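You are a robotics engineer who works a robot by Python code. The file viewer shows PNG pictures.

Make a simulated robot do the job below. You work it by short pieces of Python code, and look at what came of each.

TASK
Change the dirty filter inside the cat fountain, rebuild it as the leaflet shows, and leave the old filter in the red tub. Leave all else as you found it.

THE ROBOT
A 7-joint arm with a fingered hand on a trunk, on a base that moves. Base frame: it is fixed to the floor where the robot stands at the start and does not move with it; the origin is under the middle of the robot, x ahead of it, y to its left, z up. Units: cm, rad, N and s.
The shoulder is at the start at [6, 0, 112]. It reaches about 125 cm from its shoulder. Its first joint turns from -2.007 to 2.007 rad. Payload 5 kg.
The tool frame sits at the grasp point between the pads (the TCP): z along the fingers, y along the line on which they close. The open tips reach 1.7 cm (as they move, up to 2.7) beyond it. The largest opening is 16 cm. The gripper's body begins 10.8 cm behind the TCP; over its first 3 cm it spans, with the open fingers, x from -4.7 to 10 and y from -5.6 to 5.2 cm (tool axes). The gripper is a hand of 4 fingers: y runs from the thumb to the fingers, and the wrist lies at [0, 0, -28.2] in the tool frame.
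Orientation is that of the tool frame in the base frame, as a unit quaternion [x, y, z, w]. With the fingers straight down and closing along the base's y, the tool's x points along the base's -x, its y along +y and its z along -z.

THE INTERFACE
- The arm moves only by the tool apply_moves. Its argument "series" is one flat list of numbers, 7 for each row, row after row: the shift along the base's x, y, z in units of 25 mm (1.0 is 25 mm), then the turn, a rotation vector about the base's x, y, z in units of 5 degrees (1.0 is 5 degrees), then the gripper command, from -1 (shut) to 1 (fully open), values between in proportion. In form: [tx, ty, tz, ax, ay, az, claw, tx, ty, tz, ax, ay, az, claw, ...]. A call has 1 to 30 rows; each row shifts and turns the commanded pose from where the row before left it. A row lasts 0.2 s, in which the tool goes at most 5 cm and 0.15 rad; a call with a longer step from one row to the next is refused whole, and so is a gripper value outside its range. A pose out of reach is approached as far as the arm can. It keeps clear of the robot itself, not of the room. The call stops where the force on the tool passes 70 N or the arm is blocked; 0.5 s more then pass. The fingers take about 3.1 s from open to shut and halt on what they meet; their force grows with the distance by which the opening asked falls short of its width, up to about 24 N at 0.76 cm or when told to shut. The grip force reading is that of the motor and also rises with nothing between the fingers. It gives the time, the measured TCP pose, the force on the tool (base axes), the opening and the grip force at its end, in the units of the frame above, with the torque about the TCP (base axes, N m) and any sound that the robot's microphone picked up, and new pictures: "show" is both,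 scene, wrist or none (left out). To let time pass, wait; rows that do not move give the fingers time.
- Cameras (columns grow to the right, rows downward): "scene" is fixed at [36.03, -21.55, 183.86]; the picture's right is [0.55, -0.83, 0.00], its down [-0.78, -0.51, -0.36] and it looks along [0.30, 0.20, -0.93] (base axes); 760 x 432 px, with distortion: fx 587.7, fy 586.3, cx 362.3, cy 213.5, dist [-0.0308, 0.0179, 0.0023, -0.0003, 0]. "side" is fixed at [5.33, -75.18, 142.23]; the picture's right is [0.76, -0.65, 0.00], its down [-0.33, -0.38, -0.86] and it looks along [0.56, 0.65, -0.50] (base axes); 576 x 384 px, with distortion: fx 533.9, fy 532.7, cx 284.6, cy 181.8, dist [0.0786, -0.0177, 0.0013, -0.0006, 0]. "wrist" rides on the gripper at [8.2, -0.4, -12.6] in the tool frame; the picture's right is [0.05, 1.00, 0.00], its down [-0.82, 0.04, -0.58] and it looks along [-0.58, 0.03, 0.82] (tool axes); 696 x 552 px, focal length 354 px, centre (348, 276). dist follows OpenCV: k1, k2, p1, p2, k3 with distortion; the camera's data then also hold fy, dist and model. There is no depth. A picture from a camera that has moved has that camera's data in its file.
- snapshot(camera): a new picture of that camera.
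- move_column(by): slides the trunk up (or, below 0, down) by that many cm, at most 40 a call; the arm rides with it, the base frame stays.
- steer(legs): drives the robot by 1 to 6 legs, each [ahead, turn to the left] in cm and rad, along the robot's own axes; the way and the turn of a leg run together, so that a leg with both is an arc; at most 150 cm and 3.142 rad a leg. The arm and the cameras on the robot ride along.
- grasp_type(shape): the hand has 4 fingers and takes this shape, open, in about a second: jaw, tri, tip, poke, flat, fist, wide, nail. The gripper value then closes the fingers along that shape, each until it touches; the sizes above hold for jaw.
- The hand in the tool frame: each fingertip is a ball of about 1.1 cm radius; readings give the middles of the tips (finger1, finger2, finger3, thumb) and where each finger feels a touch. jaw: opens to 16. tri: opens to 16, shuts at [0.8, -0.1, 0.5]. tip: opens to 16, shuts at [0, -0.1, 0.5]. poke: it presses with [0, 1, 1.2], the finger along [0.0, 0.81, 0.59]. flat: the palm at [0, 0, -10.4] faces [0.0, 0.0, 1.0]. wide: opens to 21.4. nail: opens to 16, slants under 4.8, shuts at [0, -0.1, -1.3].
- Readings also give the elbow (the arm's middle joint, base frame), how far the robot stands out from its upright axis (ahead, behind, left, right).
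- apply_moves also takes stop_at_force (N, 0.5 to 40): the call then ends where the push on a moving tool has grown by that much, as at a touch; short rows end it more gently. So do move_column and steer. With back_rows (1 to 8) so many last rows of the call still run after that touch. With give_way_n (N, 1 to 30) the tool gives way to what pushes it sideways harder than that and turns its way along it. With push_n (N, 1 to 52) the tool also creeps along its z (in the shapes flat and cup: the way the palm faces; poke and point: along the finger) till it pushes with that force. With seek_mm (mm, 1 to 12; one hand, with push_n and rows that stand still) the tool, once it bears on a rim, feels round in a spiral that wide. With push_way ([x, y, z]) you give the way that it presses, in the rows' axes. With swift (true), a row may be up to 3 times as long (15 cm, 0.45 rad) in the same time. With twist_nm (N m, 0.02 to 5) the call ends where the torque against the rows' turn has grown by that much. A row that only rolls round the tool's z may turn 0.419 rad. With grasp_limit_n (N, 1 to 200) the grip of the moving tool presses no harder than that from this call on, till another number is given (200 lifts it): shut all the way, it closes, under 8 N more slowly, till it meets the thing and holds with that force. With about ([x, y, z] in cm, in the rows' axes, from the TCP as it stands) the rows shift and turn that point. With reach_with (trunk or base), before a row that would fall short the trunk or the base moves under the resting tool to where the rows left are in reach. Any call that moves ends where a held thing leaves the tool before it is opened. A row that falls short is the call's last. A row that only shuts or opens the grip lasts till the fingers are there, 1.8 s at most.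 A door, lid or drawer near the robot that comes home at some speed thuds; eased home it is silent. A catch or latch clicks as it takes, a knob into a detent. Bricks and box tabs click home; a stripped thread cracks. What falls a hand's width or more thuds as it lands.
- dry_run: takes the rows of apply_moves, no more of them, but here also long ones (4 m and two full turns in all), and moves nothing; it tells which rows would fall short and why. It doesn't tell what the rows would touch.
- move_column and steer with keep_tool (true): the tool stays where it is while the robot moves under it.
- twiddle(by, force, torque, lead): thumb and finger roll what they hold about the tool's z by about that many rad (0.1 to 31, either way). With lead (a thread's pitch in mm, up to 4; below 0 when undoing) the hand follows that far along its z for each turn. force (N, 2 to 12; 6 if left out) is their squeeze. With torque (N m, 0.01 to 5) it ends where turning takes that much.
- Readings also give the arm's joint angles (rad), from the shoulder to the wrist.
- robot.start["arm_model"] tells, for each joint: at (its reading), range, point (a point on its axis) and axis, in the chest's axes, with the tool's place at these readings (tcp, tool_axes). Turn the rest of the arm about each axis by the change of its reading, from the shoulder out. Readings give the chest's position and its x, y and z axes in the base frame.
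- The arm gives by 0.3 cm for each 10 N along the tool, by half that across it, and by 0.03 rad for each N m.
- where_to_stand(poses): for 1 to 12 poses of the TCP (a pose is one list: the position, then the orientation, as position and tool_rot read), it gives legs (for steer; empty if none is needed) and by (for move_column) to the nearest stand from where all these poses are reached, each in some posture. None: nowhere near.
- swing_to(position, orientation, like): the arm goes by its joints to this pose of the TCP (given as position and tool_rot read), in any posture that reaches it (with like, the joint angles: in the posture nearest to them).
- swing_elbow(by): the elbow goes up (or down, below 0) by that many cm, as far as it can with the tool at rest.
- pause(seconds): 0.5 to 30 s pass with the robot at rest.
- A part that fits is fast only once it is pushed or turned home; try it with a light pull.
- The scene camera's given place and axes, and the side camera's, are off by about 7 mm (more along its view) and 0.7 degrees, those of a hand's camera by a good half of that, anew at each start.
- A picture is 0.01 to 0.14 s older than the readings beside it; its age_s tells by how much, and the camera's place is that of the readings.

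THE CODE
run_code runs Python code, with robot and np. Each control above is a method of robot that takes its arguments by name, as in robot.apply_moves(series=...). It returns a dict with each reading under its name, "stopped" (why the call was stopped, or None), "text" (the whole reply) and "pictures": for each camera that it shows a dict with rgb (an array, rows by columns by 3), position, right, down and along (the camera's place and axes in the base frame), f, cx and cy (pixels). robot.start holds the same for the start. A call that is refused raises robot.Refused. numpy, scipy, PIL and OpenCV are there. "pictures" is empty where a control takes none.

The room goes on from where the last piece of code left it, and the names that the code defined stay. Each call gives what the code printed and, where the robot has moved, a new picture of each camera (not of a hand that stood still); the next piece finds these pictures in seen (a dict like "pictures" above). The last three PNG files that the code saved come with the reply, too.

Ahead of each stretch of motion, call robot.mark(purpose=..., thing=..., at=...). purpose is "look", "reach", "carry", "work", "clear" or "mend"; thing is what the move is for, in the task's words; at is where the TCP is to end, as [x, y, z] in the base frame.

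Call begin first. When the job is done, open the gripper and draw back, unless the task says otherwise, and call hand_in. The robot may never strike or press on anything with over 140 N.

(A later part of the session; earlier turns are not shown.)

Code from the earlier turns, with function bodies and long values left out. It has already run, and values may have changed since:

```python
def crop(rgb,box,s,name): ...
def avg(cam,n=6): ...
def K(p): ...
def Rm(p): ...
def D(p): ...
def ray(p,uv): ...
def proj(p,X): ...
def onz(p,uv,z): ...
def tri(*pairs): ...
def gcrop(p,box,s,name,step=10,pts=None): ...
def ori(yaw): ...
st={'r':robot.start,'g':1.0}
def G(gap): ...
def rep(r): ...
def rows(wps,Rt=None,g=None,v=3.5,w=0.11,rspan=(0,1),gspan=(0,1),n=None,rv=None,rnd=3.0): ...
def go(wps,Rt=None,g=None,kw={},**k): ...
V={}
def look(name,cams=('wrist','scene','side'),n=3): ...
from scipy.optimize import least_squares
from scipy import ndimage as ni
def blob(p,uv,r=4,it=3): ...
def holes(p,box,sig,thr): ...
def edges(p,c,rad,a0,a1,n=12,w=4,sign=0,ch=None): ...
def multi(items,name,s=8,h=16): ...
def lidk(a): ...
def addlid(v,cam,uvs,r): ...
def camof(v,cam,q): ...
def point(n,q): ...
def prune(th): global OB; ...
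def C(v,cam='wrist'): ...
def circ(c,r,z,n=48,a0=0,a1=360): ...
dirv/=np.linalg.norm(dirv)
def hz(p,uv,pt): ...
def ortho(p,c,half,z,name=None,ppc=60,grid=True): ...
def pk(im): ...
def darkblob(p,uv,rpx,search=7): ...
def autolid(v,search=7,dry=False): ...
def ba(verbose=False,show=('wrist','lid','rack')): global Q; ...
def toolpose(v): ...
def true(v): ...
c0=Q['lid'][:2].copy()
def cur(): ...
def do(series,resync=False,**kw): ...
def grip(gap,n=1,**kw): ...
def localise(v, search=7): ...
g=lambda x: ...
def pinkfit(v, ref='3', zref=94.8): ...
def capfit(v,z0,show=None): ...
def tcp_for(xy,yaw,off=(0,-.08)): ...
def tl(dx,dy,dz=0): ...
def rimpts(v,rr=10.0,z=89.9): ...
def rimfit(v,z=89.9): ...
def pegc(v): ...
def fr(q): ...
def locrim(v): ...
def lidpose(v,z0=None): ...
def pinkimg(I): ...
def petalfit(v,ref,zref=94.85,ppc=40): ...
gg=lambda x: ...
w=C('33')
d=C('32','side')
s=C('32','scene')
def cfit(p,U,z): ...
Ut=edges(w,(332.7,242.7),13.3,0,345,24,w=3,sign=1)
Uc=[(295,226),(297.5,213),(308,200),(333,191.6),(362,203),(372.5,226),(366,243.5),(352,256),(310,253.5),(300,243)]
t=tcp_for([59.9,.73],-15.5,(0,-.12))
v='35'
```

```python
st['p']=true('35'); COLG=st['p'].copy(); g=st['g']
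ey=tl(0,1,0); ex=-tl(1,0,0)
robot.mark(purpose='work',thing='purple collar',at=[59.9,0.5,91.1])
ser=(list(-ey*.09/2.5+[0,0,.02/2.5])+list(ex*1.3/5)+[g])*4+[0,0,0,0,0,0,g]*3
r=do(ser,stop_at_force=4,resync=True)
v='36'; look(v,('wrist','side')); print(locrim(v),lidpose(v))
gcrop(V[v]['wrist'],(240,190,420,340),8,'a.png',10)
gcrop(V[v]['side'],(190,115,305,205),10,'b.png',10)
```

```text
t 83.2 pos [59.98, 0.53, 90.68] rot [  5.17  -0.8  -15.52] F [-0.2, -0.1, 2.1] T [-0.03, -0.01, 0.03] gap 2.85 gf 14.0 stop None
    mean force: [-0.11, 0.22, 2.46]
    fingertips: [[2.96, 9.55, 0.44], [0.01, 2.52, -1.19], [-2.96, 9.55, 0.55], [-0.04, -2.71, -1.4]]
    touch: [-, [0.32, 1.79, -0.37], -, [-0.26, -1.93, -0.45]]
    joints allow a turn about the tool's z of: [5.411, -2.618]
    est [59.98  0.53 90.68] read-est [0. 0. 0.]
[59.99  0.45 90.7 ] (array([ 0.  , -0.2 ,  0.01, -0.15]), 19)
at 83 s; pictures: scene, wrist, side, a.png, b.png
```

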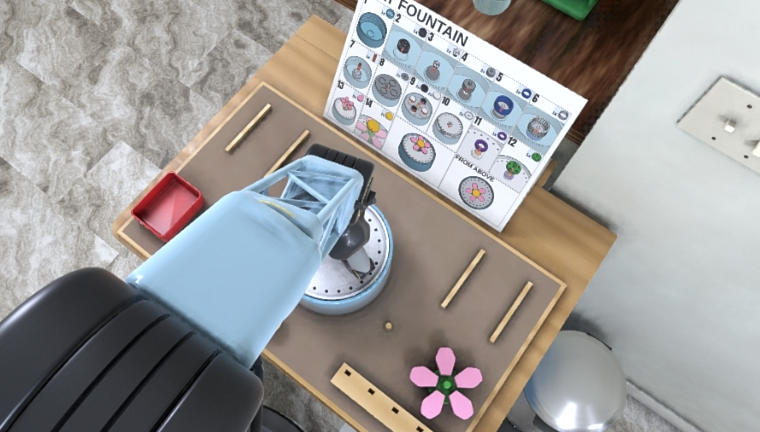

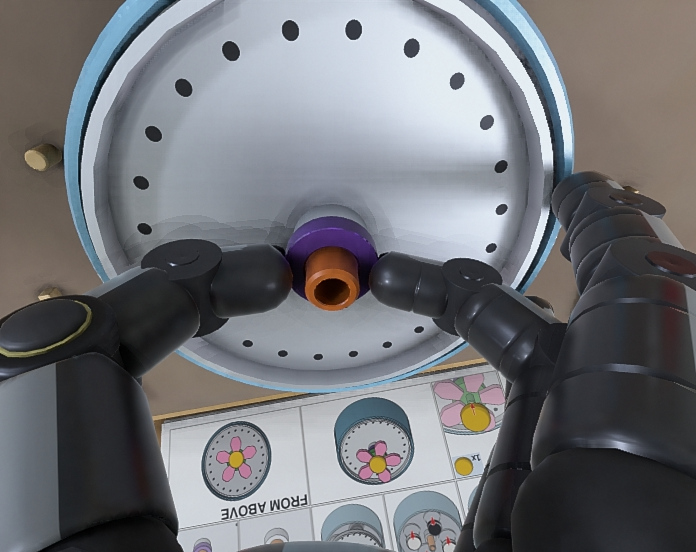

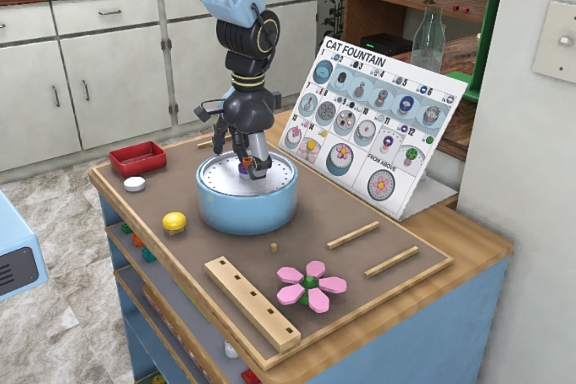

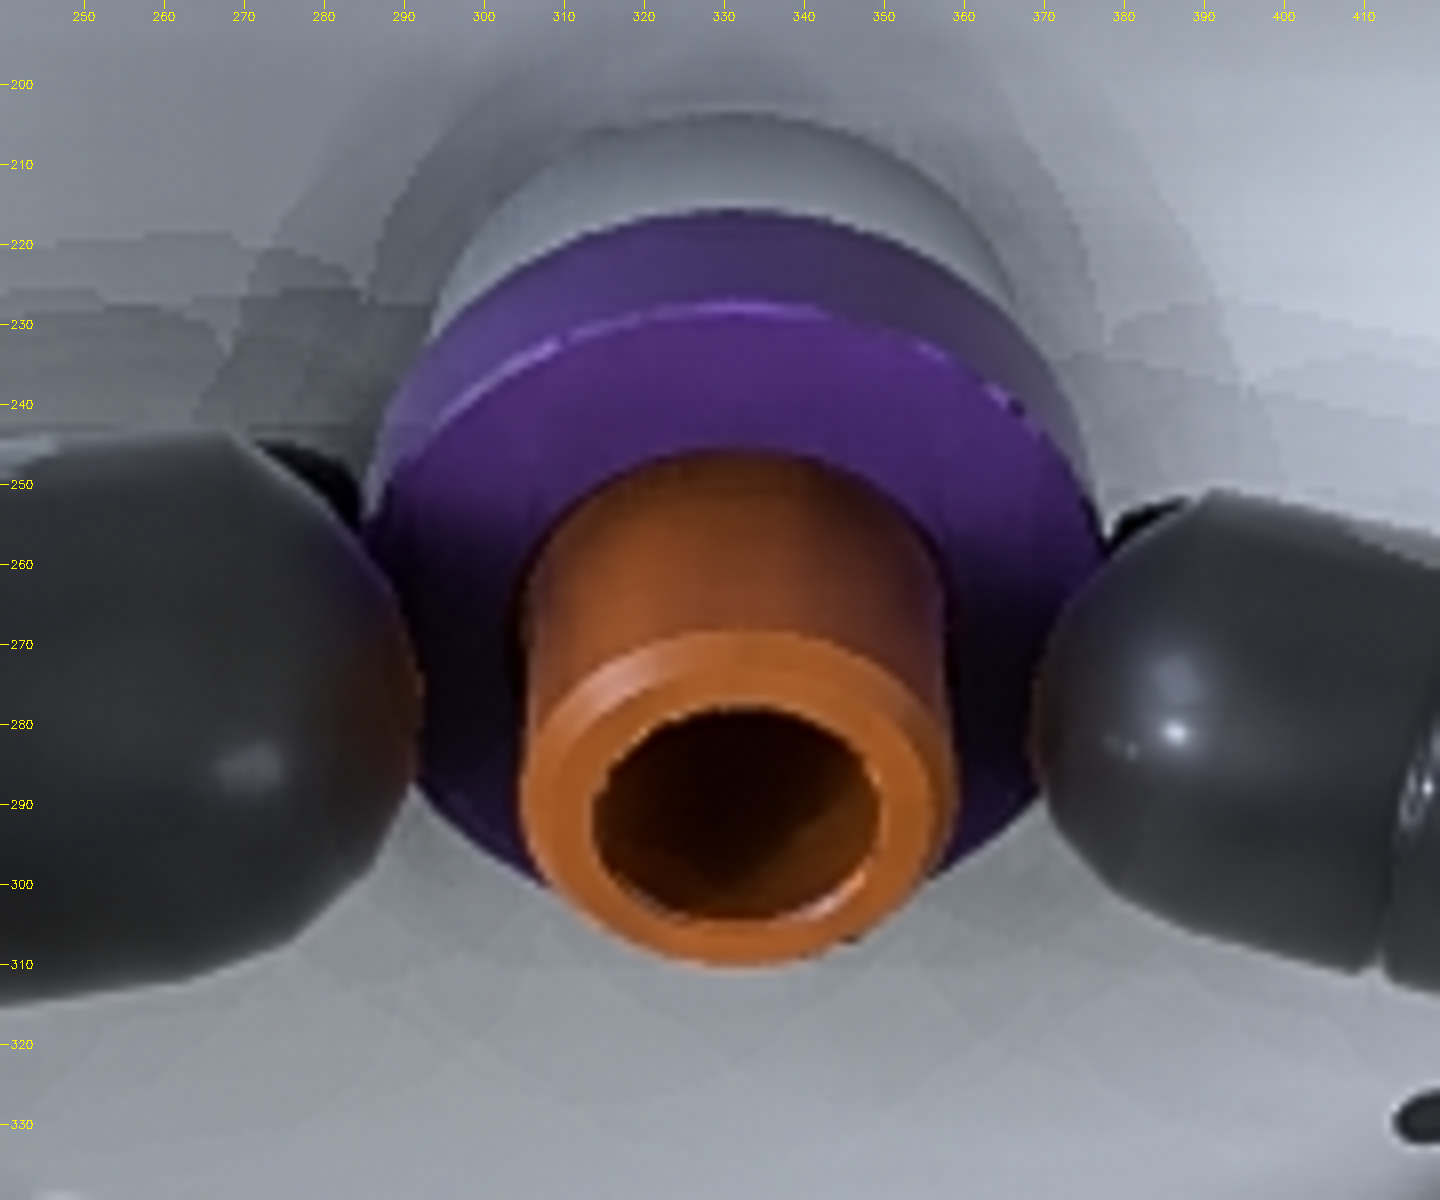

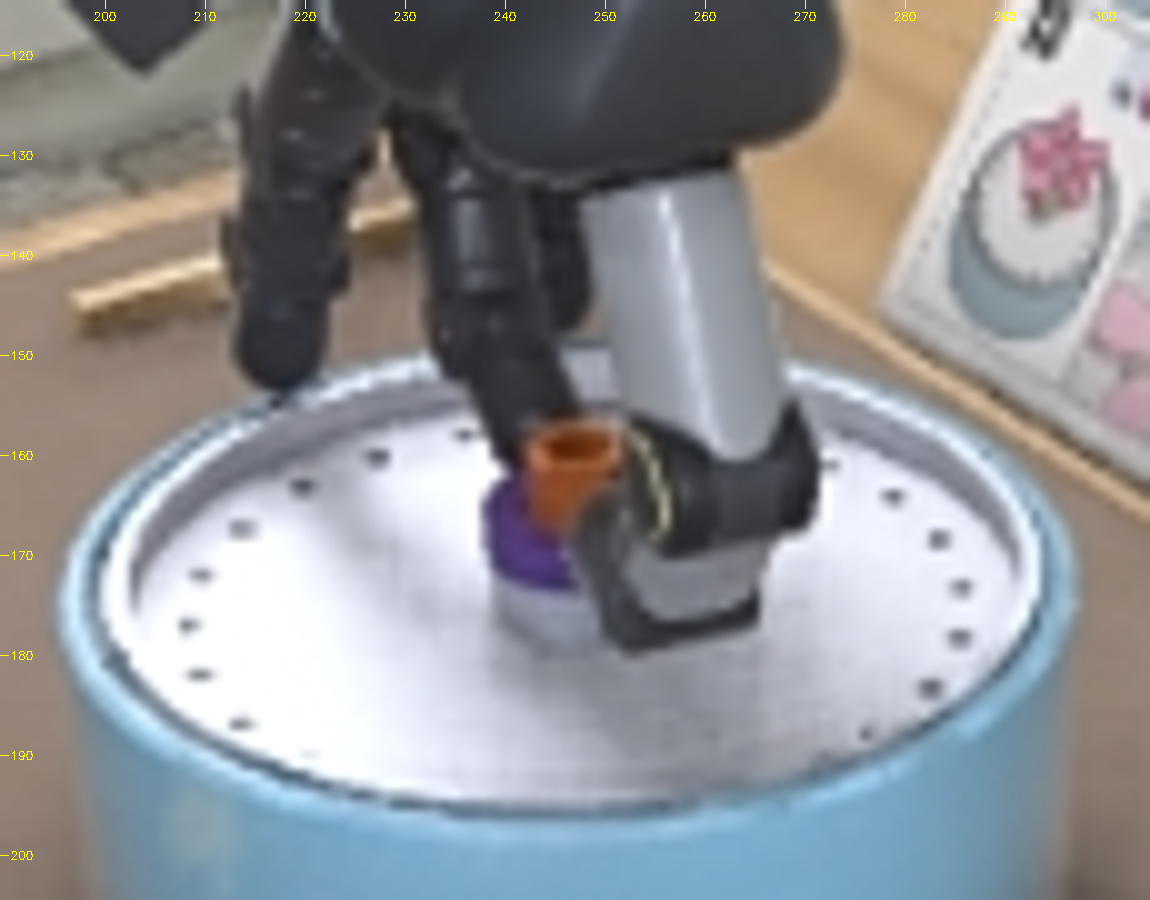

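```python
ser=(list(-ey*.085/2.5+[0,0,.03/2.5])+list(ex*.5/5)+[g])*3+[0,0,0,0,0,0,g]*3
r=do(ser,stop_at_force=4.5,resync=True)
v='37'; look(v,('wrist',),2); print(locrim(v),lidpose(v))
```

```text
t 84.6 pos [59.94, 0.35, 90.82] rot [  6.67  -1.04 -15.53] F [1.3, 2.1, 1.8] T [-0.06, -0.01, -0.01] gap 2.84 gf 13.7 stop None
    mean force: [1.13, 2.67, 0.8]
    fingertips: [[2.96, 9.55, 0.44], [0.0, 2.5, -1.01], [-2.96, 9.55, 0.55], [-0.04, -2.71, -1.4]]
    touch: [-, [0.27, 1.79, -0.28], -, [-0.34, -1.76, -0.4]]
    joints allow a turn about the tool's z of: [5.411, -2.618]
    est [59.94  0.35 90.82] read-est [0. 0. 0.]
[59.91  0.35 90.74] (array([-0.05, -0.26,  0.01,  0.  ]), 18)
at 85 s; pictures: scene, wrist, side
```

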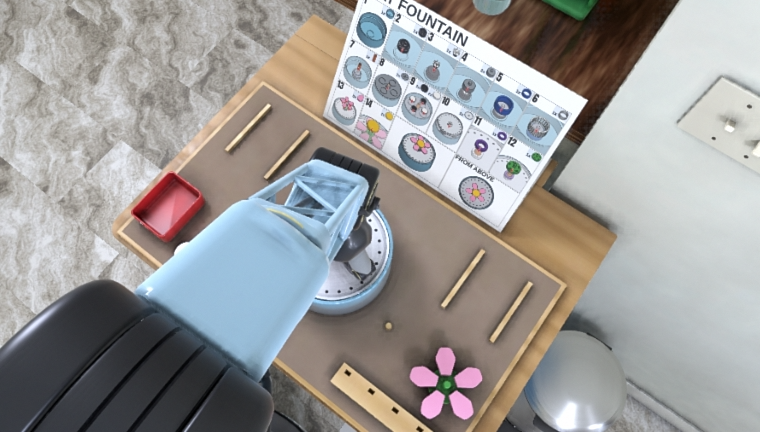

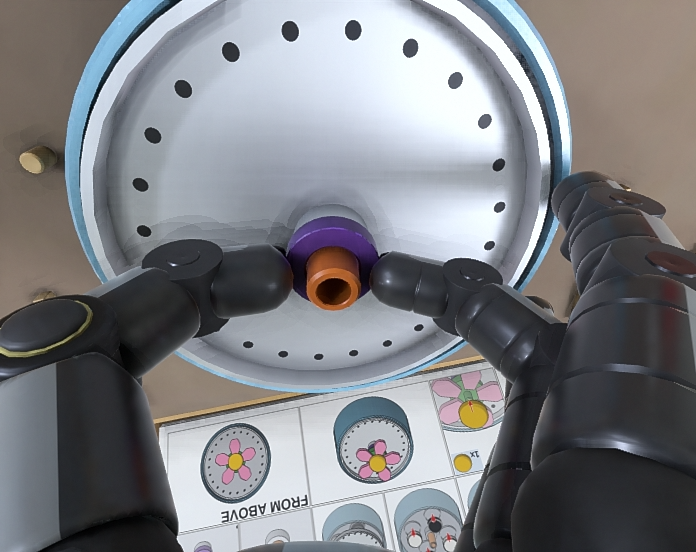

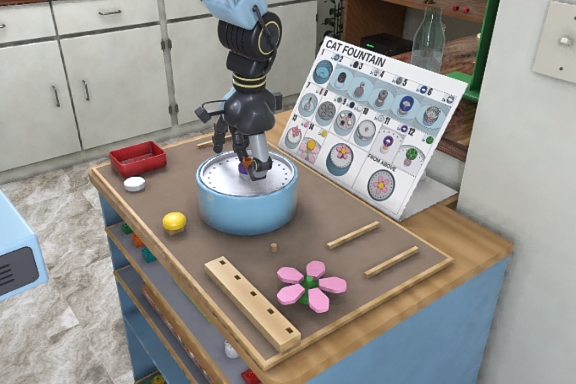

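```python
ser=(list(-ey*.045/2.5+[0,0,.36/2.5])+[0,0,0,g])*2+[0,0,0,0,0,0,g]*4
r=do(ser,resync=True)
v='38'; look(v,('wrist','side'),2); print(locrim(v),lidpose(v))
gcrop(V[v]['wrist'],(240,190,420,340),8,'a.png',10)
gcrop(V[v]['side'],(190,115,305,205),10,'b.png',10)
```

```text
t 85.9 pos [59.79, 0.31, 91.25] rot [  6.67  -1.04 -15.64] F [1.3, 3.8, -2.7] T [0.0, 0.02, 0.01] gap 2.79 gf 10.9 stop None
    mean force: [1.15, 4.41, -3.26]
    fingertips: [[2.96, 9.55, 0.44], [0.0, 2.5, -1.01], [-2.96, 9.55, 0.55], [-0.04, -2.71, -1.4]]
    touch: [-, [0.13, 1.85, -0.17], -, [-0.21, -1.84, -0.23]]
    joints allow a turn about the tool's z of: [5.411, -2.618]
    est [59.79  0.31 91.25] read-est [0. 0. 0.]
[59.83  0.26 91.33] (array([-0.06, -0.19,  0.33, -0.18]), 19)
at 86 s; pictures: scene, wrist, side, a.png, b.png
```

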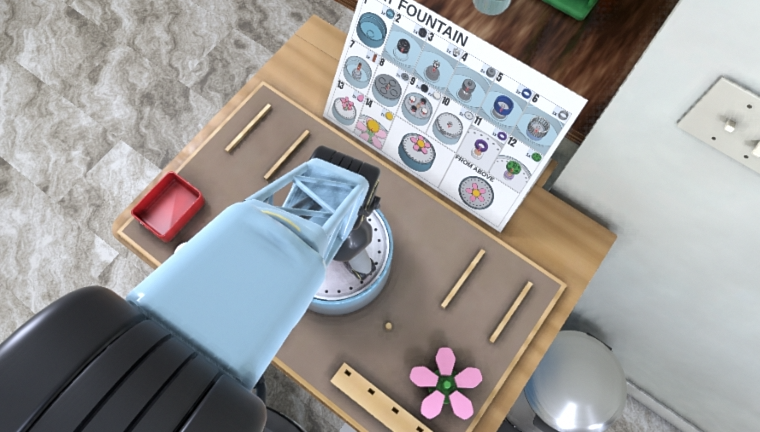

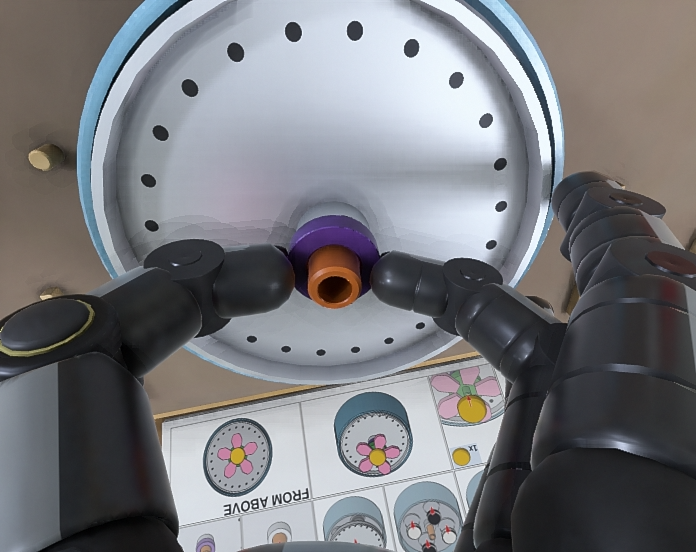

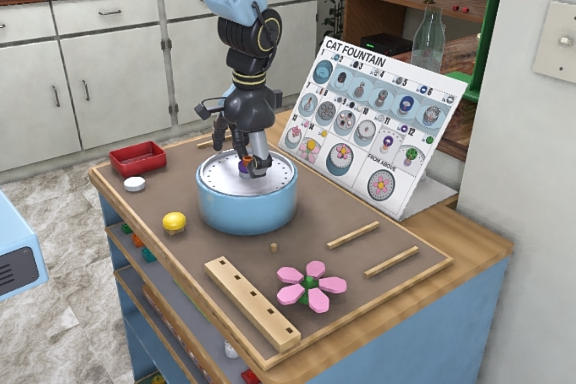

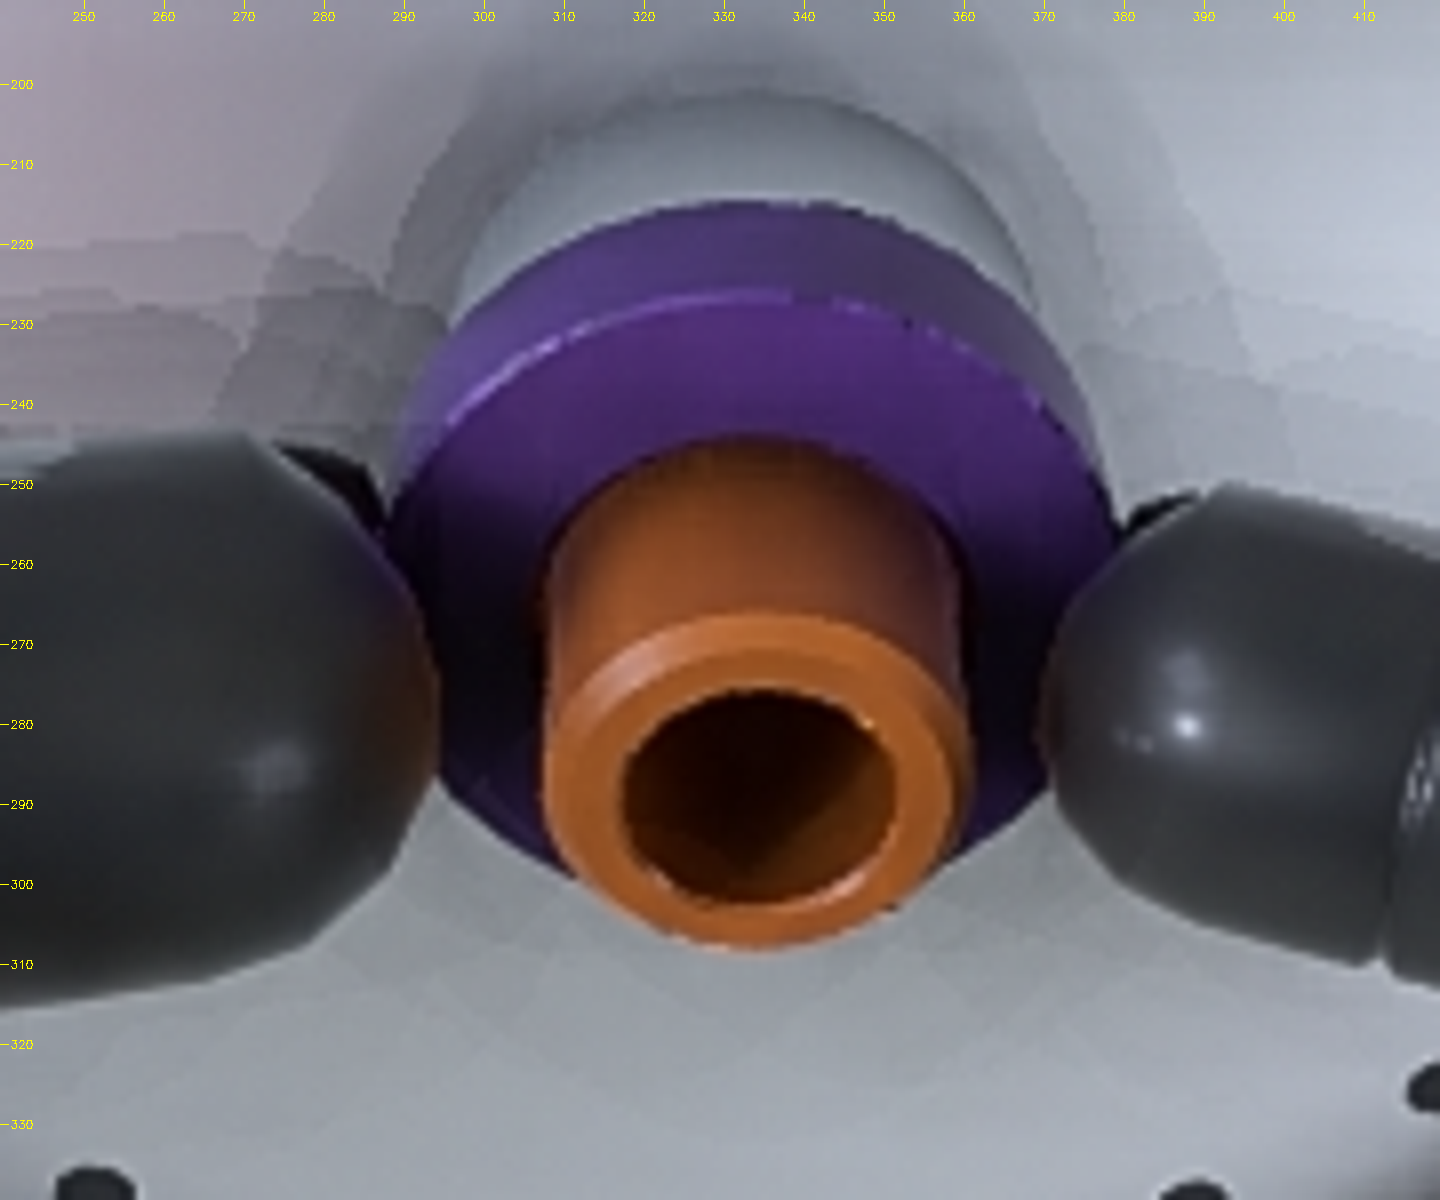

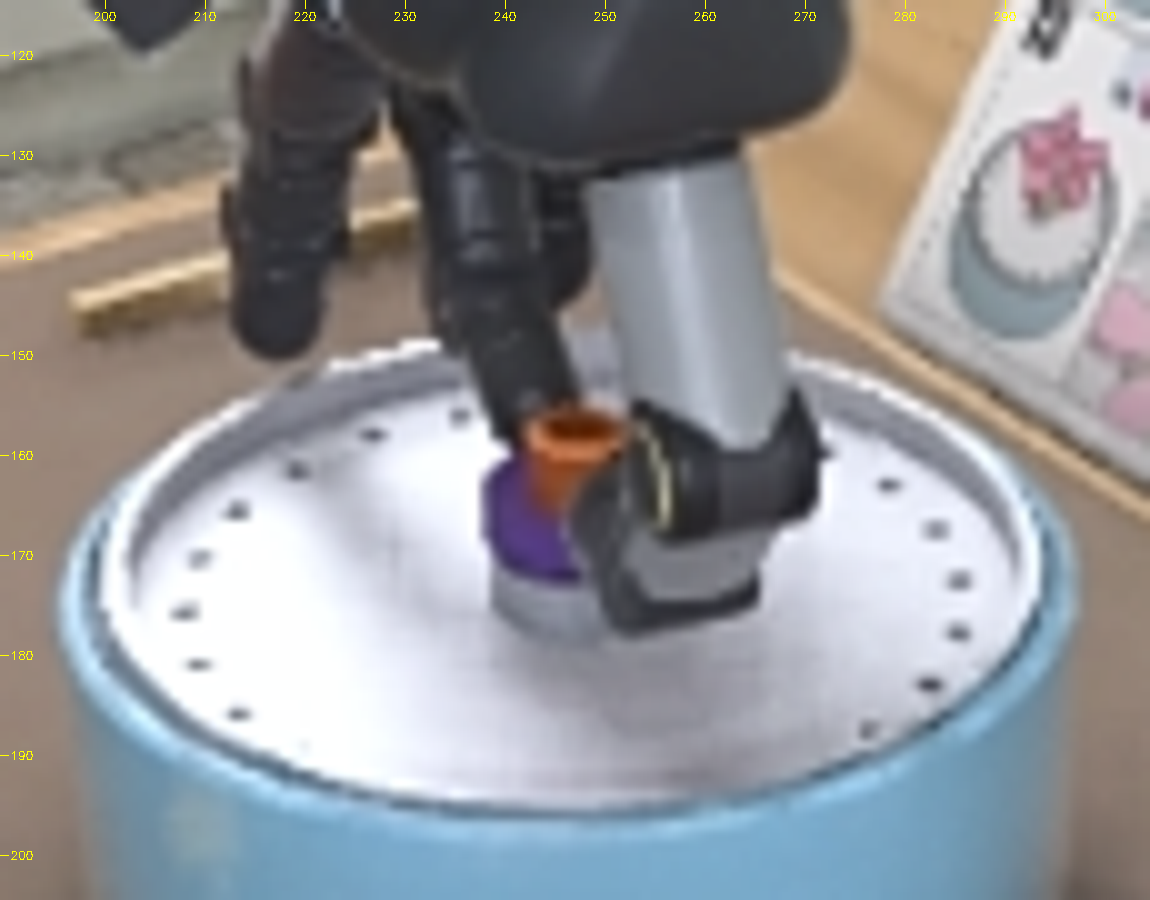

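```python
ser=[0,0,0,0,0,0,-1]+[0,0,.45/2.5,0,0,0,-1]+[0,0,0,0,0,0,-1]*4
r=do(ser,resync=True)
v='39'; look(v,('wrist','side'),2); print(locrim(v),lidpose(v,89.4))
gcrop(V[v]['wrist'],(240,190,420,340),8,'a.png',10)
gcrop(V[v]['side'],(190,115,305,205),10,'b.png',10)
```

```text
t 87.3 pos [59.78, 0.32, 91.77] rot [  6.56  -0.81 -15.64] F [0.2, 1.4, -3.1] T [-0.02, -0.01, -0.03] gap 2.58 gf 23.8 stop None
    mean force: [0.78, 1.8, -3.01]
    fingertips: [[2.96, 9.55, 0.44], [0.0, 2.5, -1.01], [-2.95, 9.46, 0.41], [0.05, -2.57, -1.44]]
    touch: [-, [0.13, 1.85, -0.06], -, [-0.09, -1.81, -0.17]]
    joints allow a turn about the tool's z of: [5.411, -2.618]
    est [59.78  0.32 91.77] read-est [0. 0. 0.]
[59.8   0.24 91.84] (array([-0.07, -0.1 ,  0.76, -0.32]), 19)
at 87 s; pictures: scene, wrist, side, a.png, b.png
```

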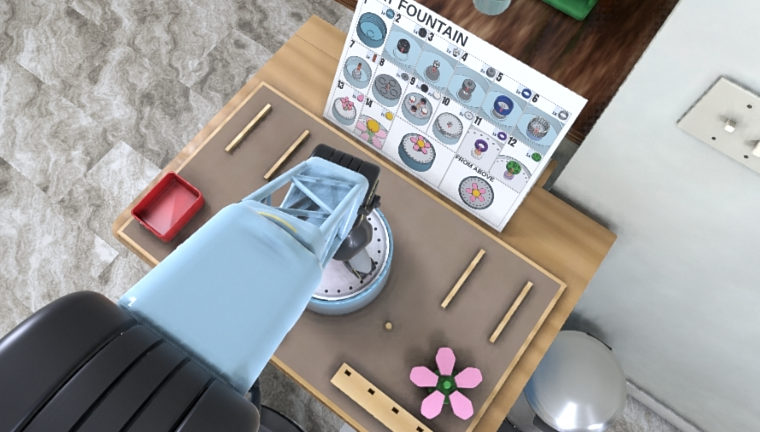

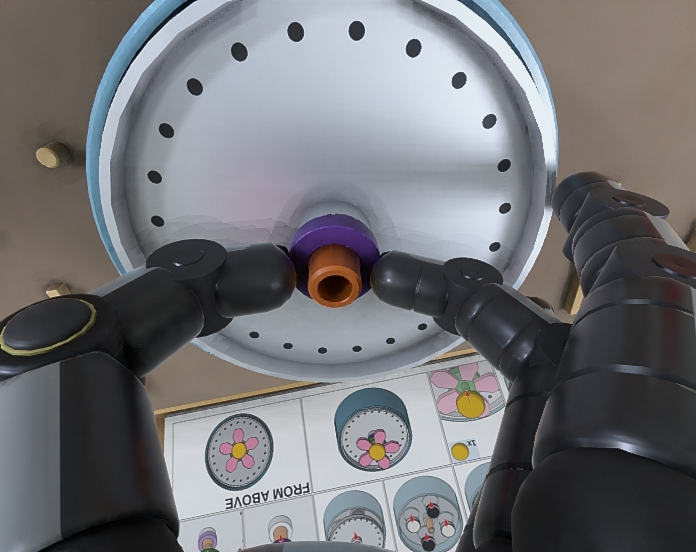

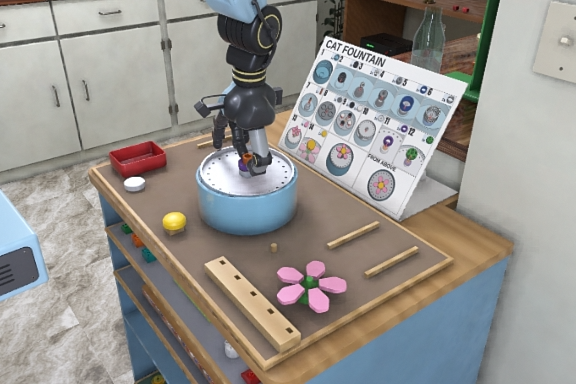

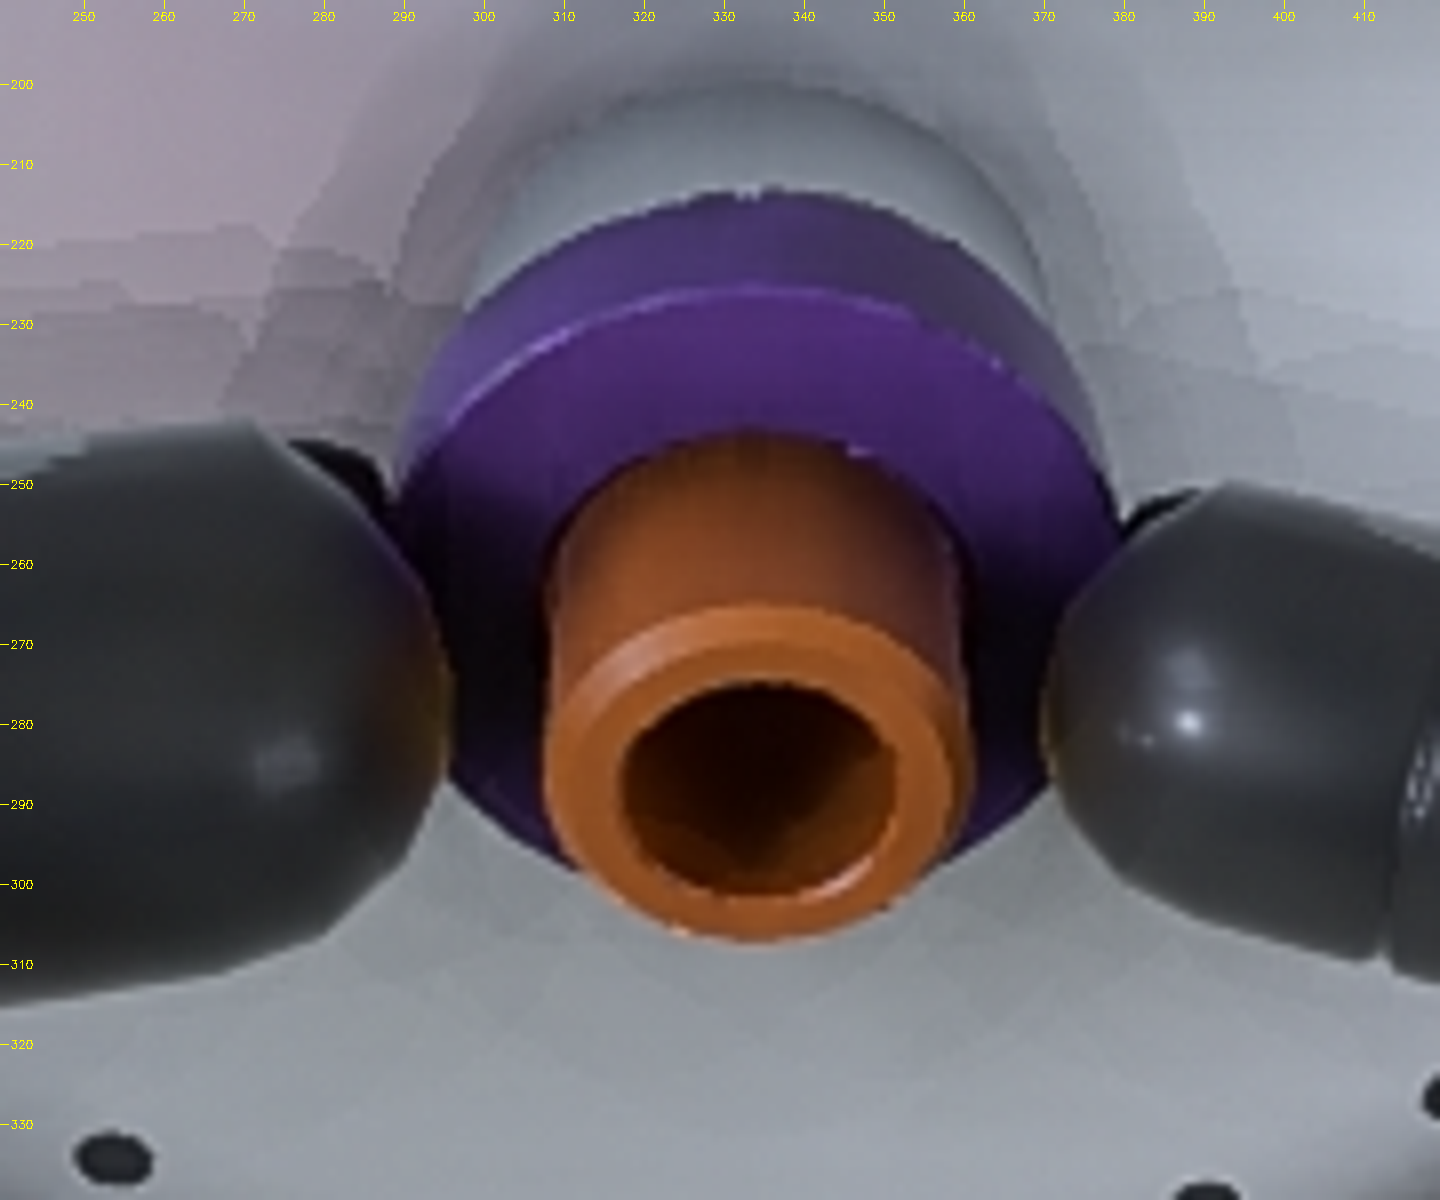

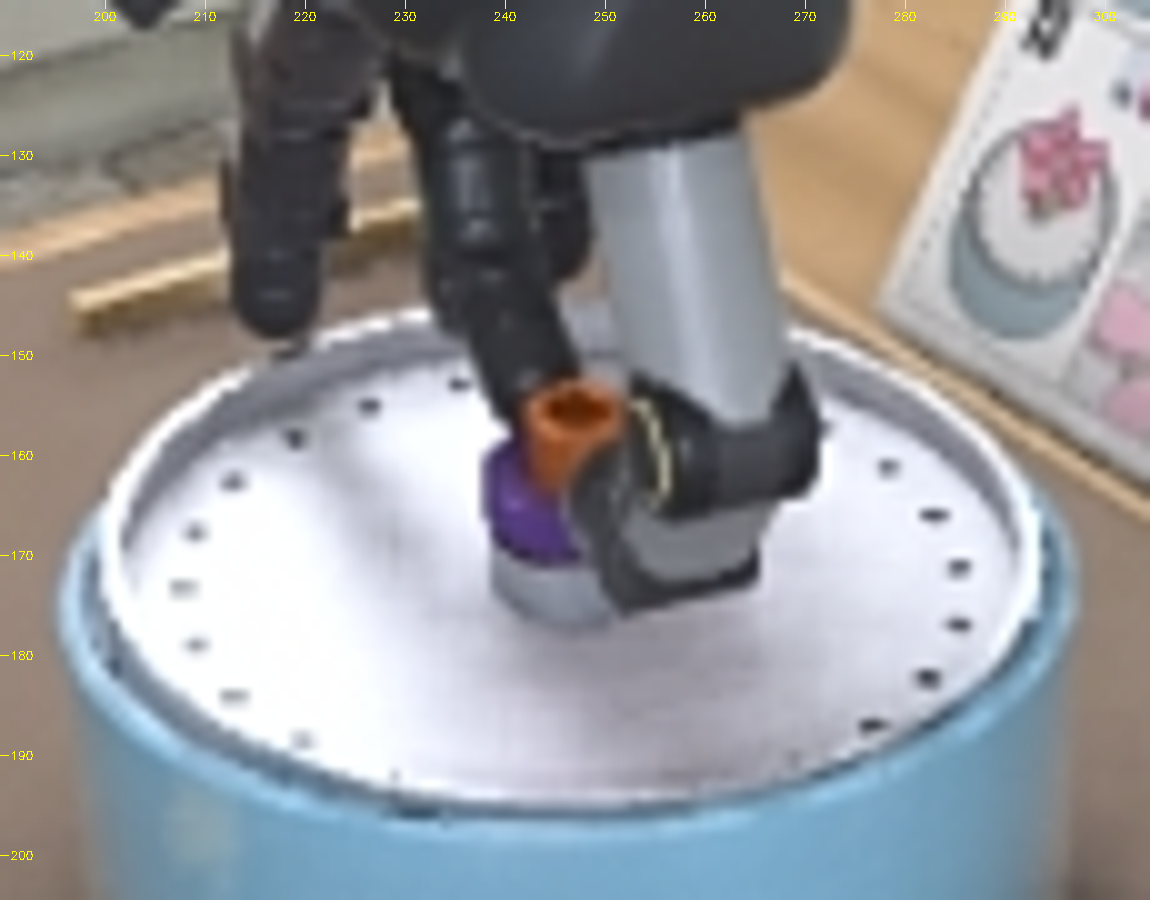

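```python
st['p']=true('39')
robot.mark(purpose='mend',thing='tube and lid',at=[59.95,0.75,90.8])
go([[59.95,0.76,91.75]],ori(-15.5),n=5,kw=dict(stop_at_force=5))
v='40'; look(v,('wrist','side'),2); print(locrim(v),lidpose(v,89.6))
def tubefit(v,z,r0=13.3):
    p=C(v); u=proj(p,[c0[0],c0[1],z])[0]; g=p['rgb'].astype(float)
    x0,y0=int(u[0]),int(u[1]); h=34; s=g[y0-h:y0+h,x0-h:x0+h]; m=(s[...,0]<75)&(s[...,0]>1.5*s[...,2]+5)
    m=ni.binary_fill_holes(ni.binary_opening(m,iterations=2)); lab,n=ni.label(m); i=np.argmax(ni.sum(m,lab,range(1,n+1)))+1; yy,xx=ni.center_of_mass(lab==i)
    dep=(np.array([c0[0],c0[1],z])-p['position'])@p['along']; U=edges(p,(x0-h+xx,y0-h+yy),.58*p['f']/dep,0,345,24,w=4.5,sign=1)
    def f(q): return np.array([np.linalg.norm(onz(p,u,q[2])[:2]-q[:2])-TR for u in U])
    return least_squares(f,[c0[0],c0[1],z],loss='soft_l1',f_scale=.01).x,cfit(p,U,z)
TR=.635
for k in ['33','34','35']: print(k,tubefit(k,92.9))
print(tubefit('40',93.7))
gcrop(V[v]['wrist'],(240,190,420,340),8,'a.png',10)
gcrop(V[v]['side'],(190,115,305,205),10,'b.png',10)
```

```text
t 88.8 pos [60.01, 0.64, 91.74] rot [  0.34  -0.11 -15.63] F [0.0, 0.1, -2.9] T [0.02, -0.02, 0.0] gap 2.51 gf 24.1 stop None
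    fingertips: [[2.96, 9.55, 0.44], [0.0, 2.5, -1.01], [-2.95, 9.46, 0.41], [0.01, -2.61, -1.26]]
    touch: [-, [0.04, 1.9, -0.05], -, [-0.02, -1.82, -0.16]]
    joints allow a turn about the tool's z of: [5.236, -2.793]
    est [59.95  0.76 91.75] read-est [ 0.06 -0.12 -0.01]
[59.98  0.68 91.76] (array([ 0.02, -0.  ,  0.54,  0.31]), 19)
33 (array([59.84,  0.75, 92.94]), array([59.86,  0.75,  0.64]))
34 (array([59.8 ,  0.75, 92.99]), array([59.87,  0.73,  0.64]))
35 (array([59.95,  0.77, 92.83]), array([59.89,  0.79,  0.63]))
(array([59.9 ,  0.71, 93.74]), array([59.93,  0.7 ,  0.64]))
at 89 s; pictures: scene, wrist, side, a.png, b.png
```

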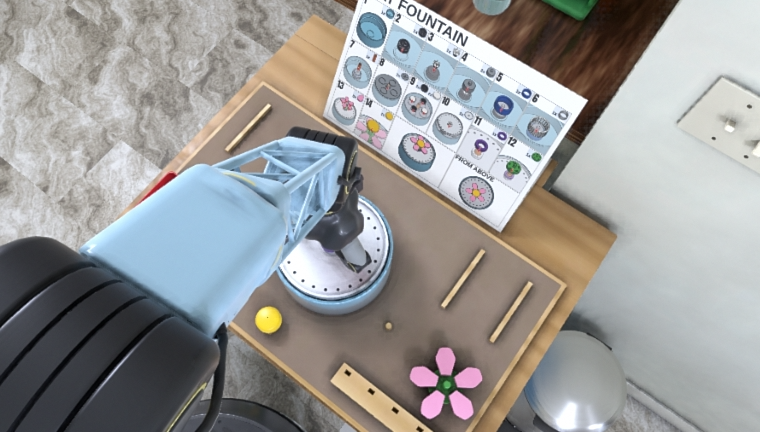

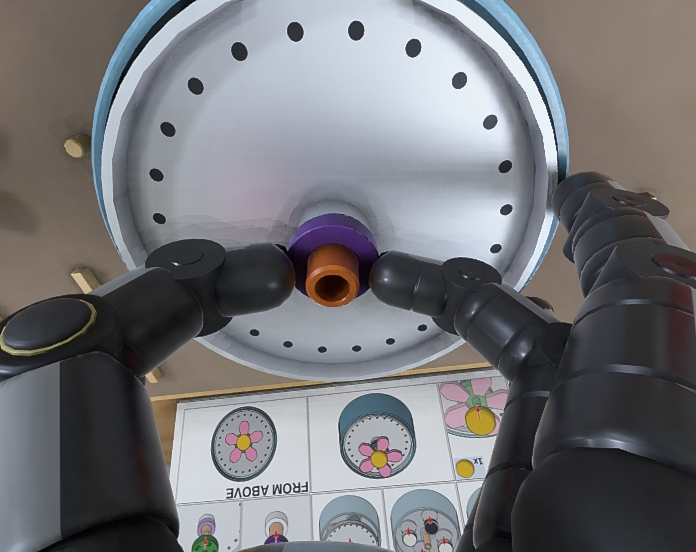

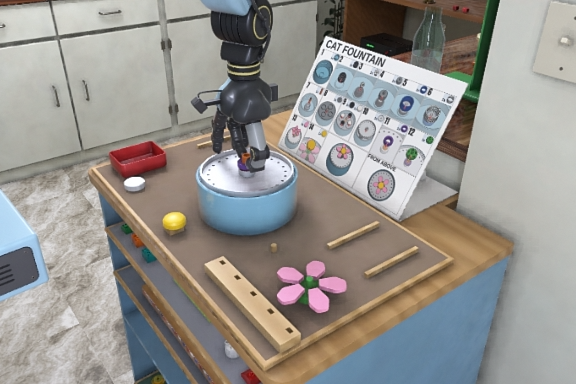

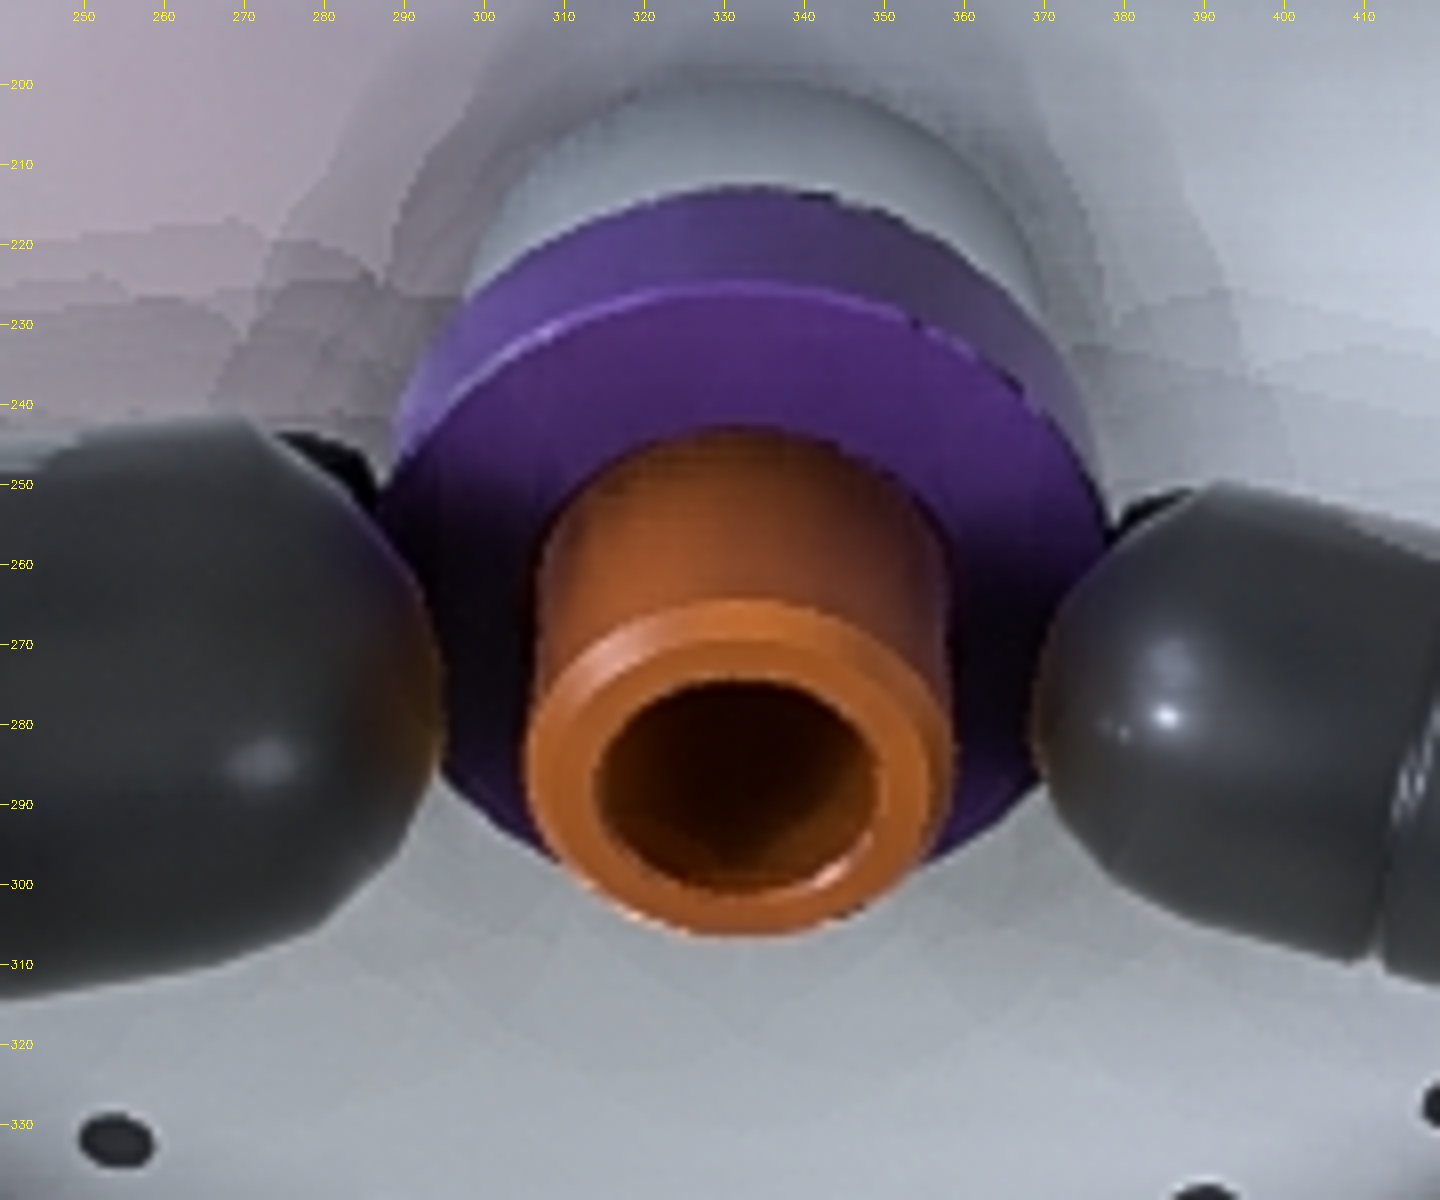

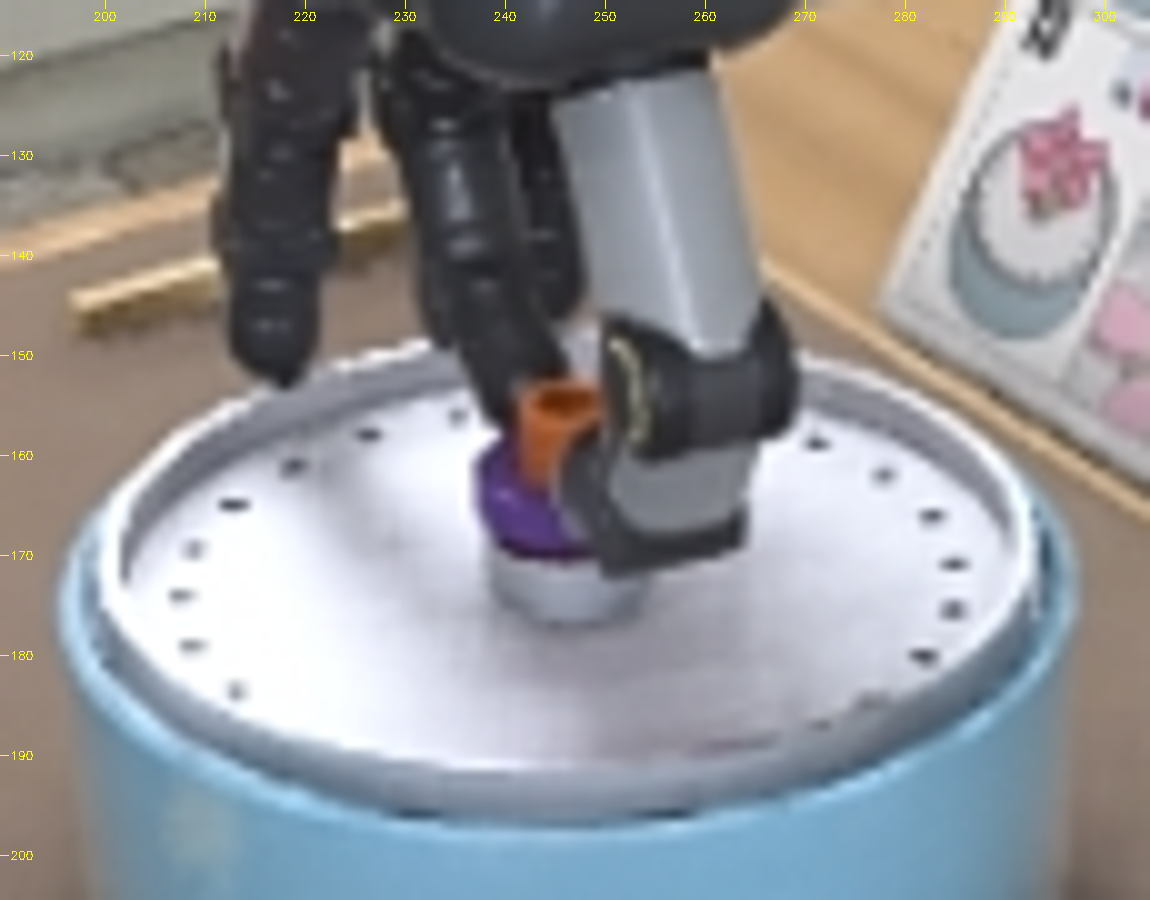

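```python
st['p']=true('40')
ser=[0,.004,-.15/2.5,0,0,0,-1]*2+([0,.004,-.15/2.5]+list(ex*1./5)+[-1])*5+[0,0,0,0,0,0,-1]*3
r=do(ser,stop_at_force=9,resync=True)
v='41'; look(v,('wrist','side'),2); print(locrim(v),lidpose(v),tubefit(v,92.9))
gcrop(V[v]['side'],(190,115,305,205),10,'b.png',10)
```

```text
t 91.2 pos [60.18, 0.7, 91.31] rot [  4.25  -0.69 -15.52] F [-0.6, -1.3, -1.6] T [-0.13, 0.04, 0.0] gap 2.61 gf 24.0 stop stopped in row 9: the force on the tool changed by as much as was asked; the commanded pose now lies on the row's line, as far along as the tool got
    mean force: [1.19, -0.38, 8.71]
    fingertips: [[2.96, 9.55, 0.44], [0.01, 2.5, -0.95], [-2.95, 9.46, 0.41], [-0.06, -2.58, -1.42]]
    touch: [-, [0.1, 1.9, -0.14], -, [-0.09, -1.66, -0.13]]
    joints allow a turn about the tool's z of: [5.411, -2.618]
    stopped in row 9: the force on the tool changed by as much as was asked; the commanded pose now lies on the row's line, as far along as the tool got
    est [60.18  0.7  91.31] read-est [0. 0. 0.]
[60.13  0.65 91.37] (array([0.17, 0.1 , 0.22, 0.13]), 19) (array([60.19,  0.7 , 93.25]), array([60.46,  0.66,  0.66]))
at 91 s; pictures: scene, wrist, side, b.png
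```

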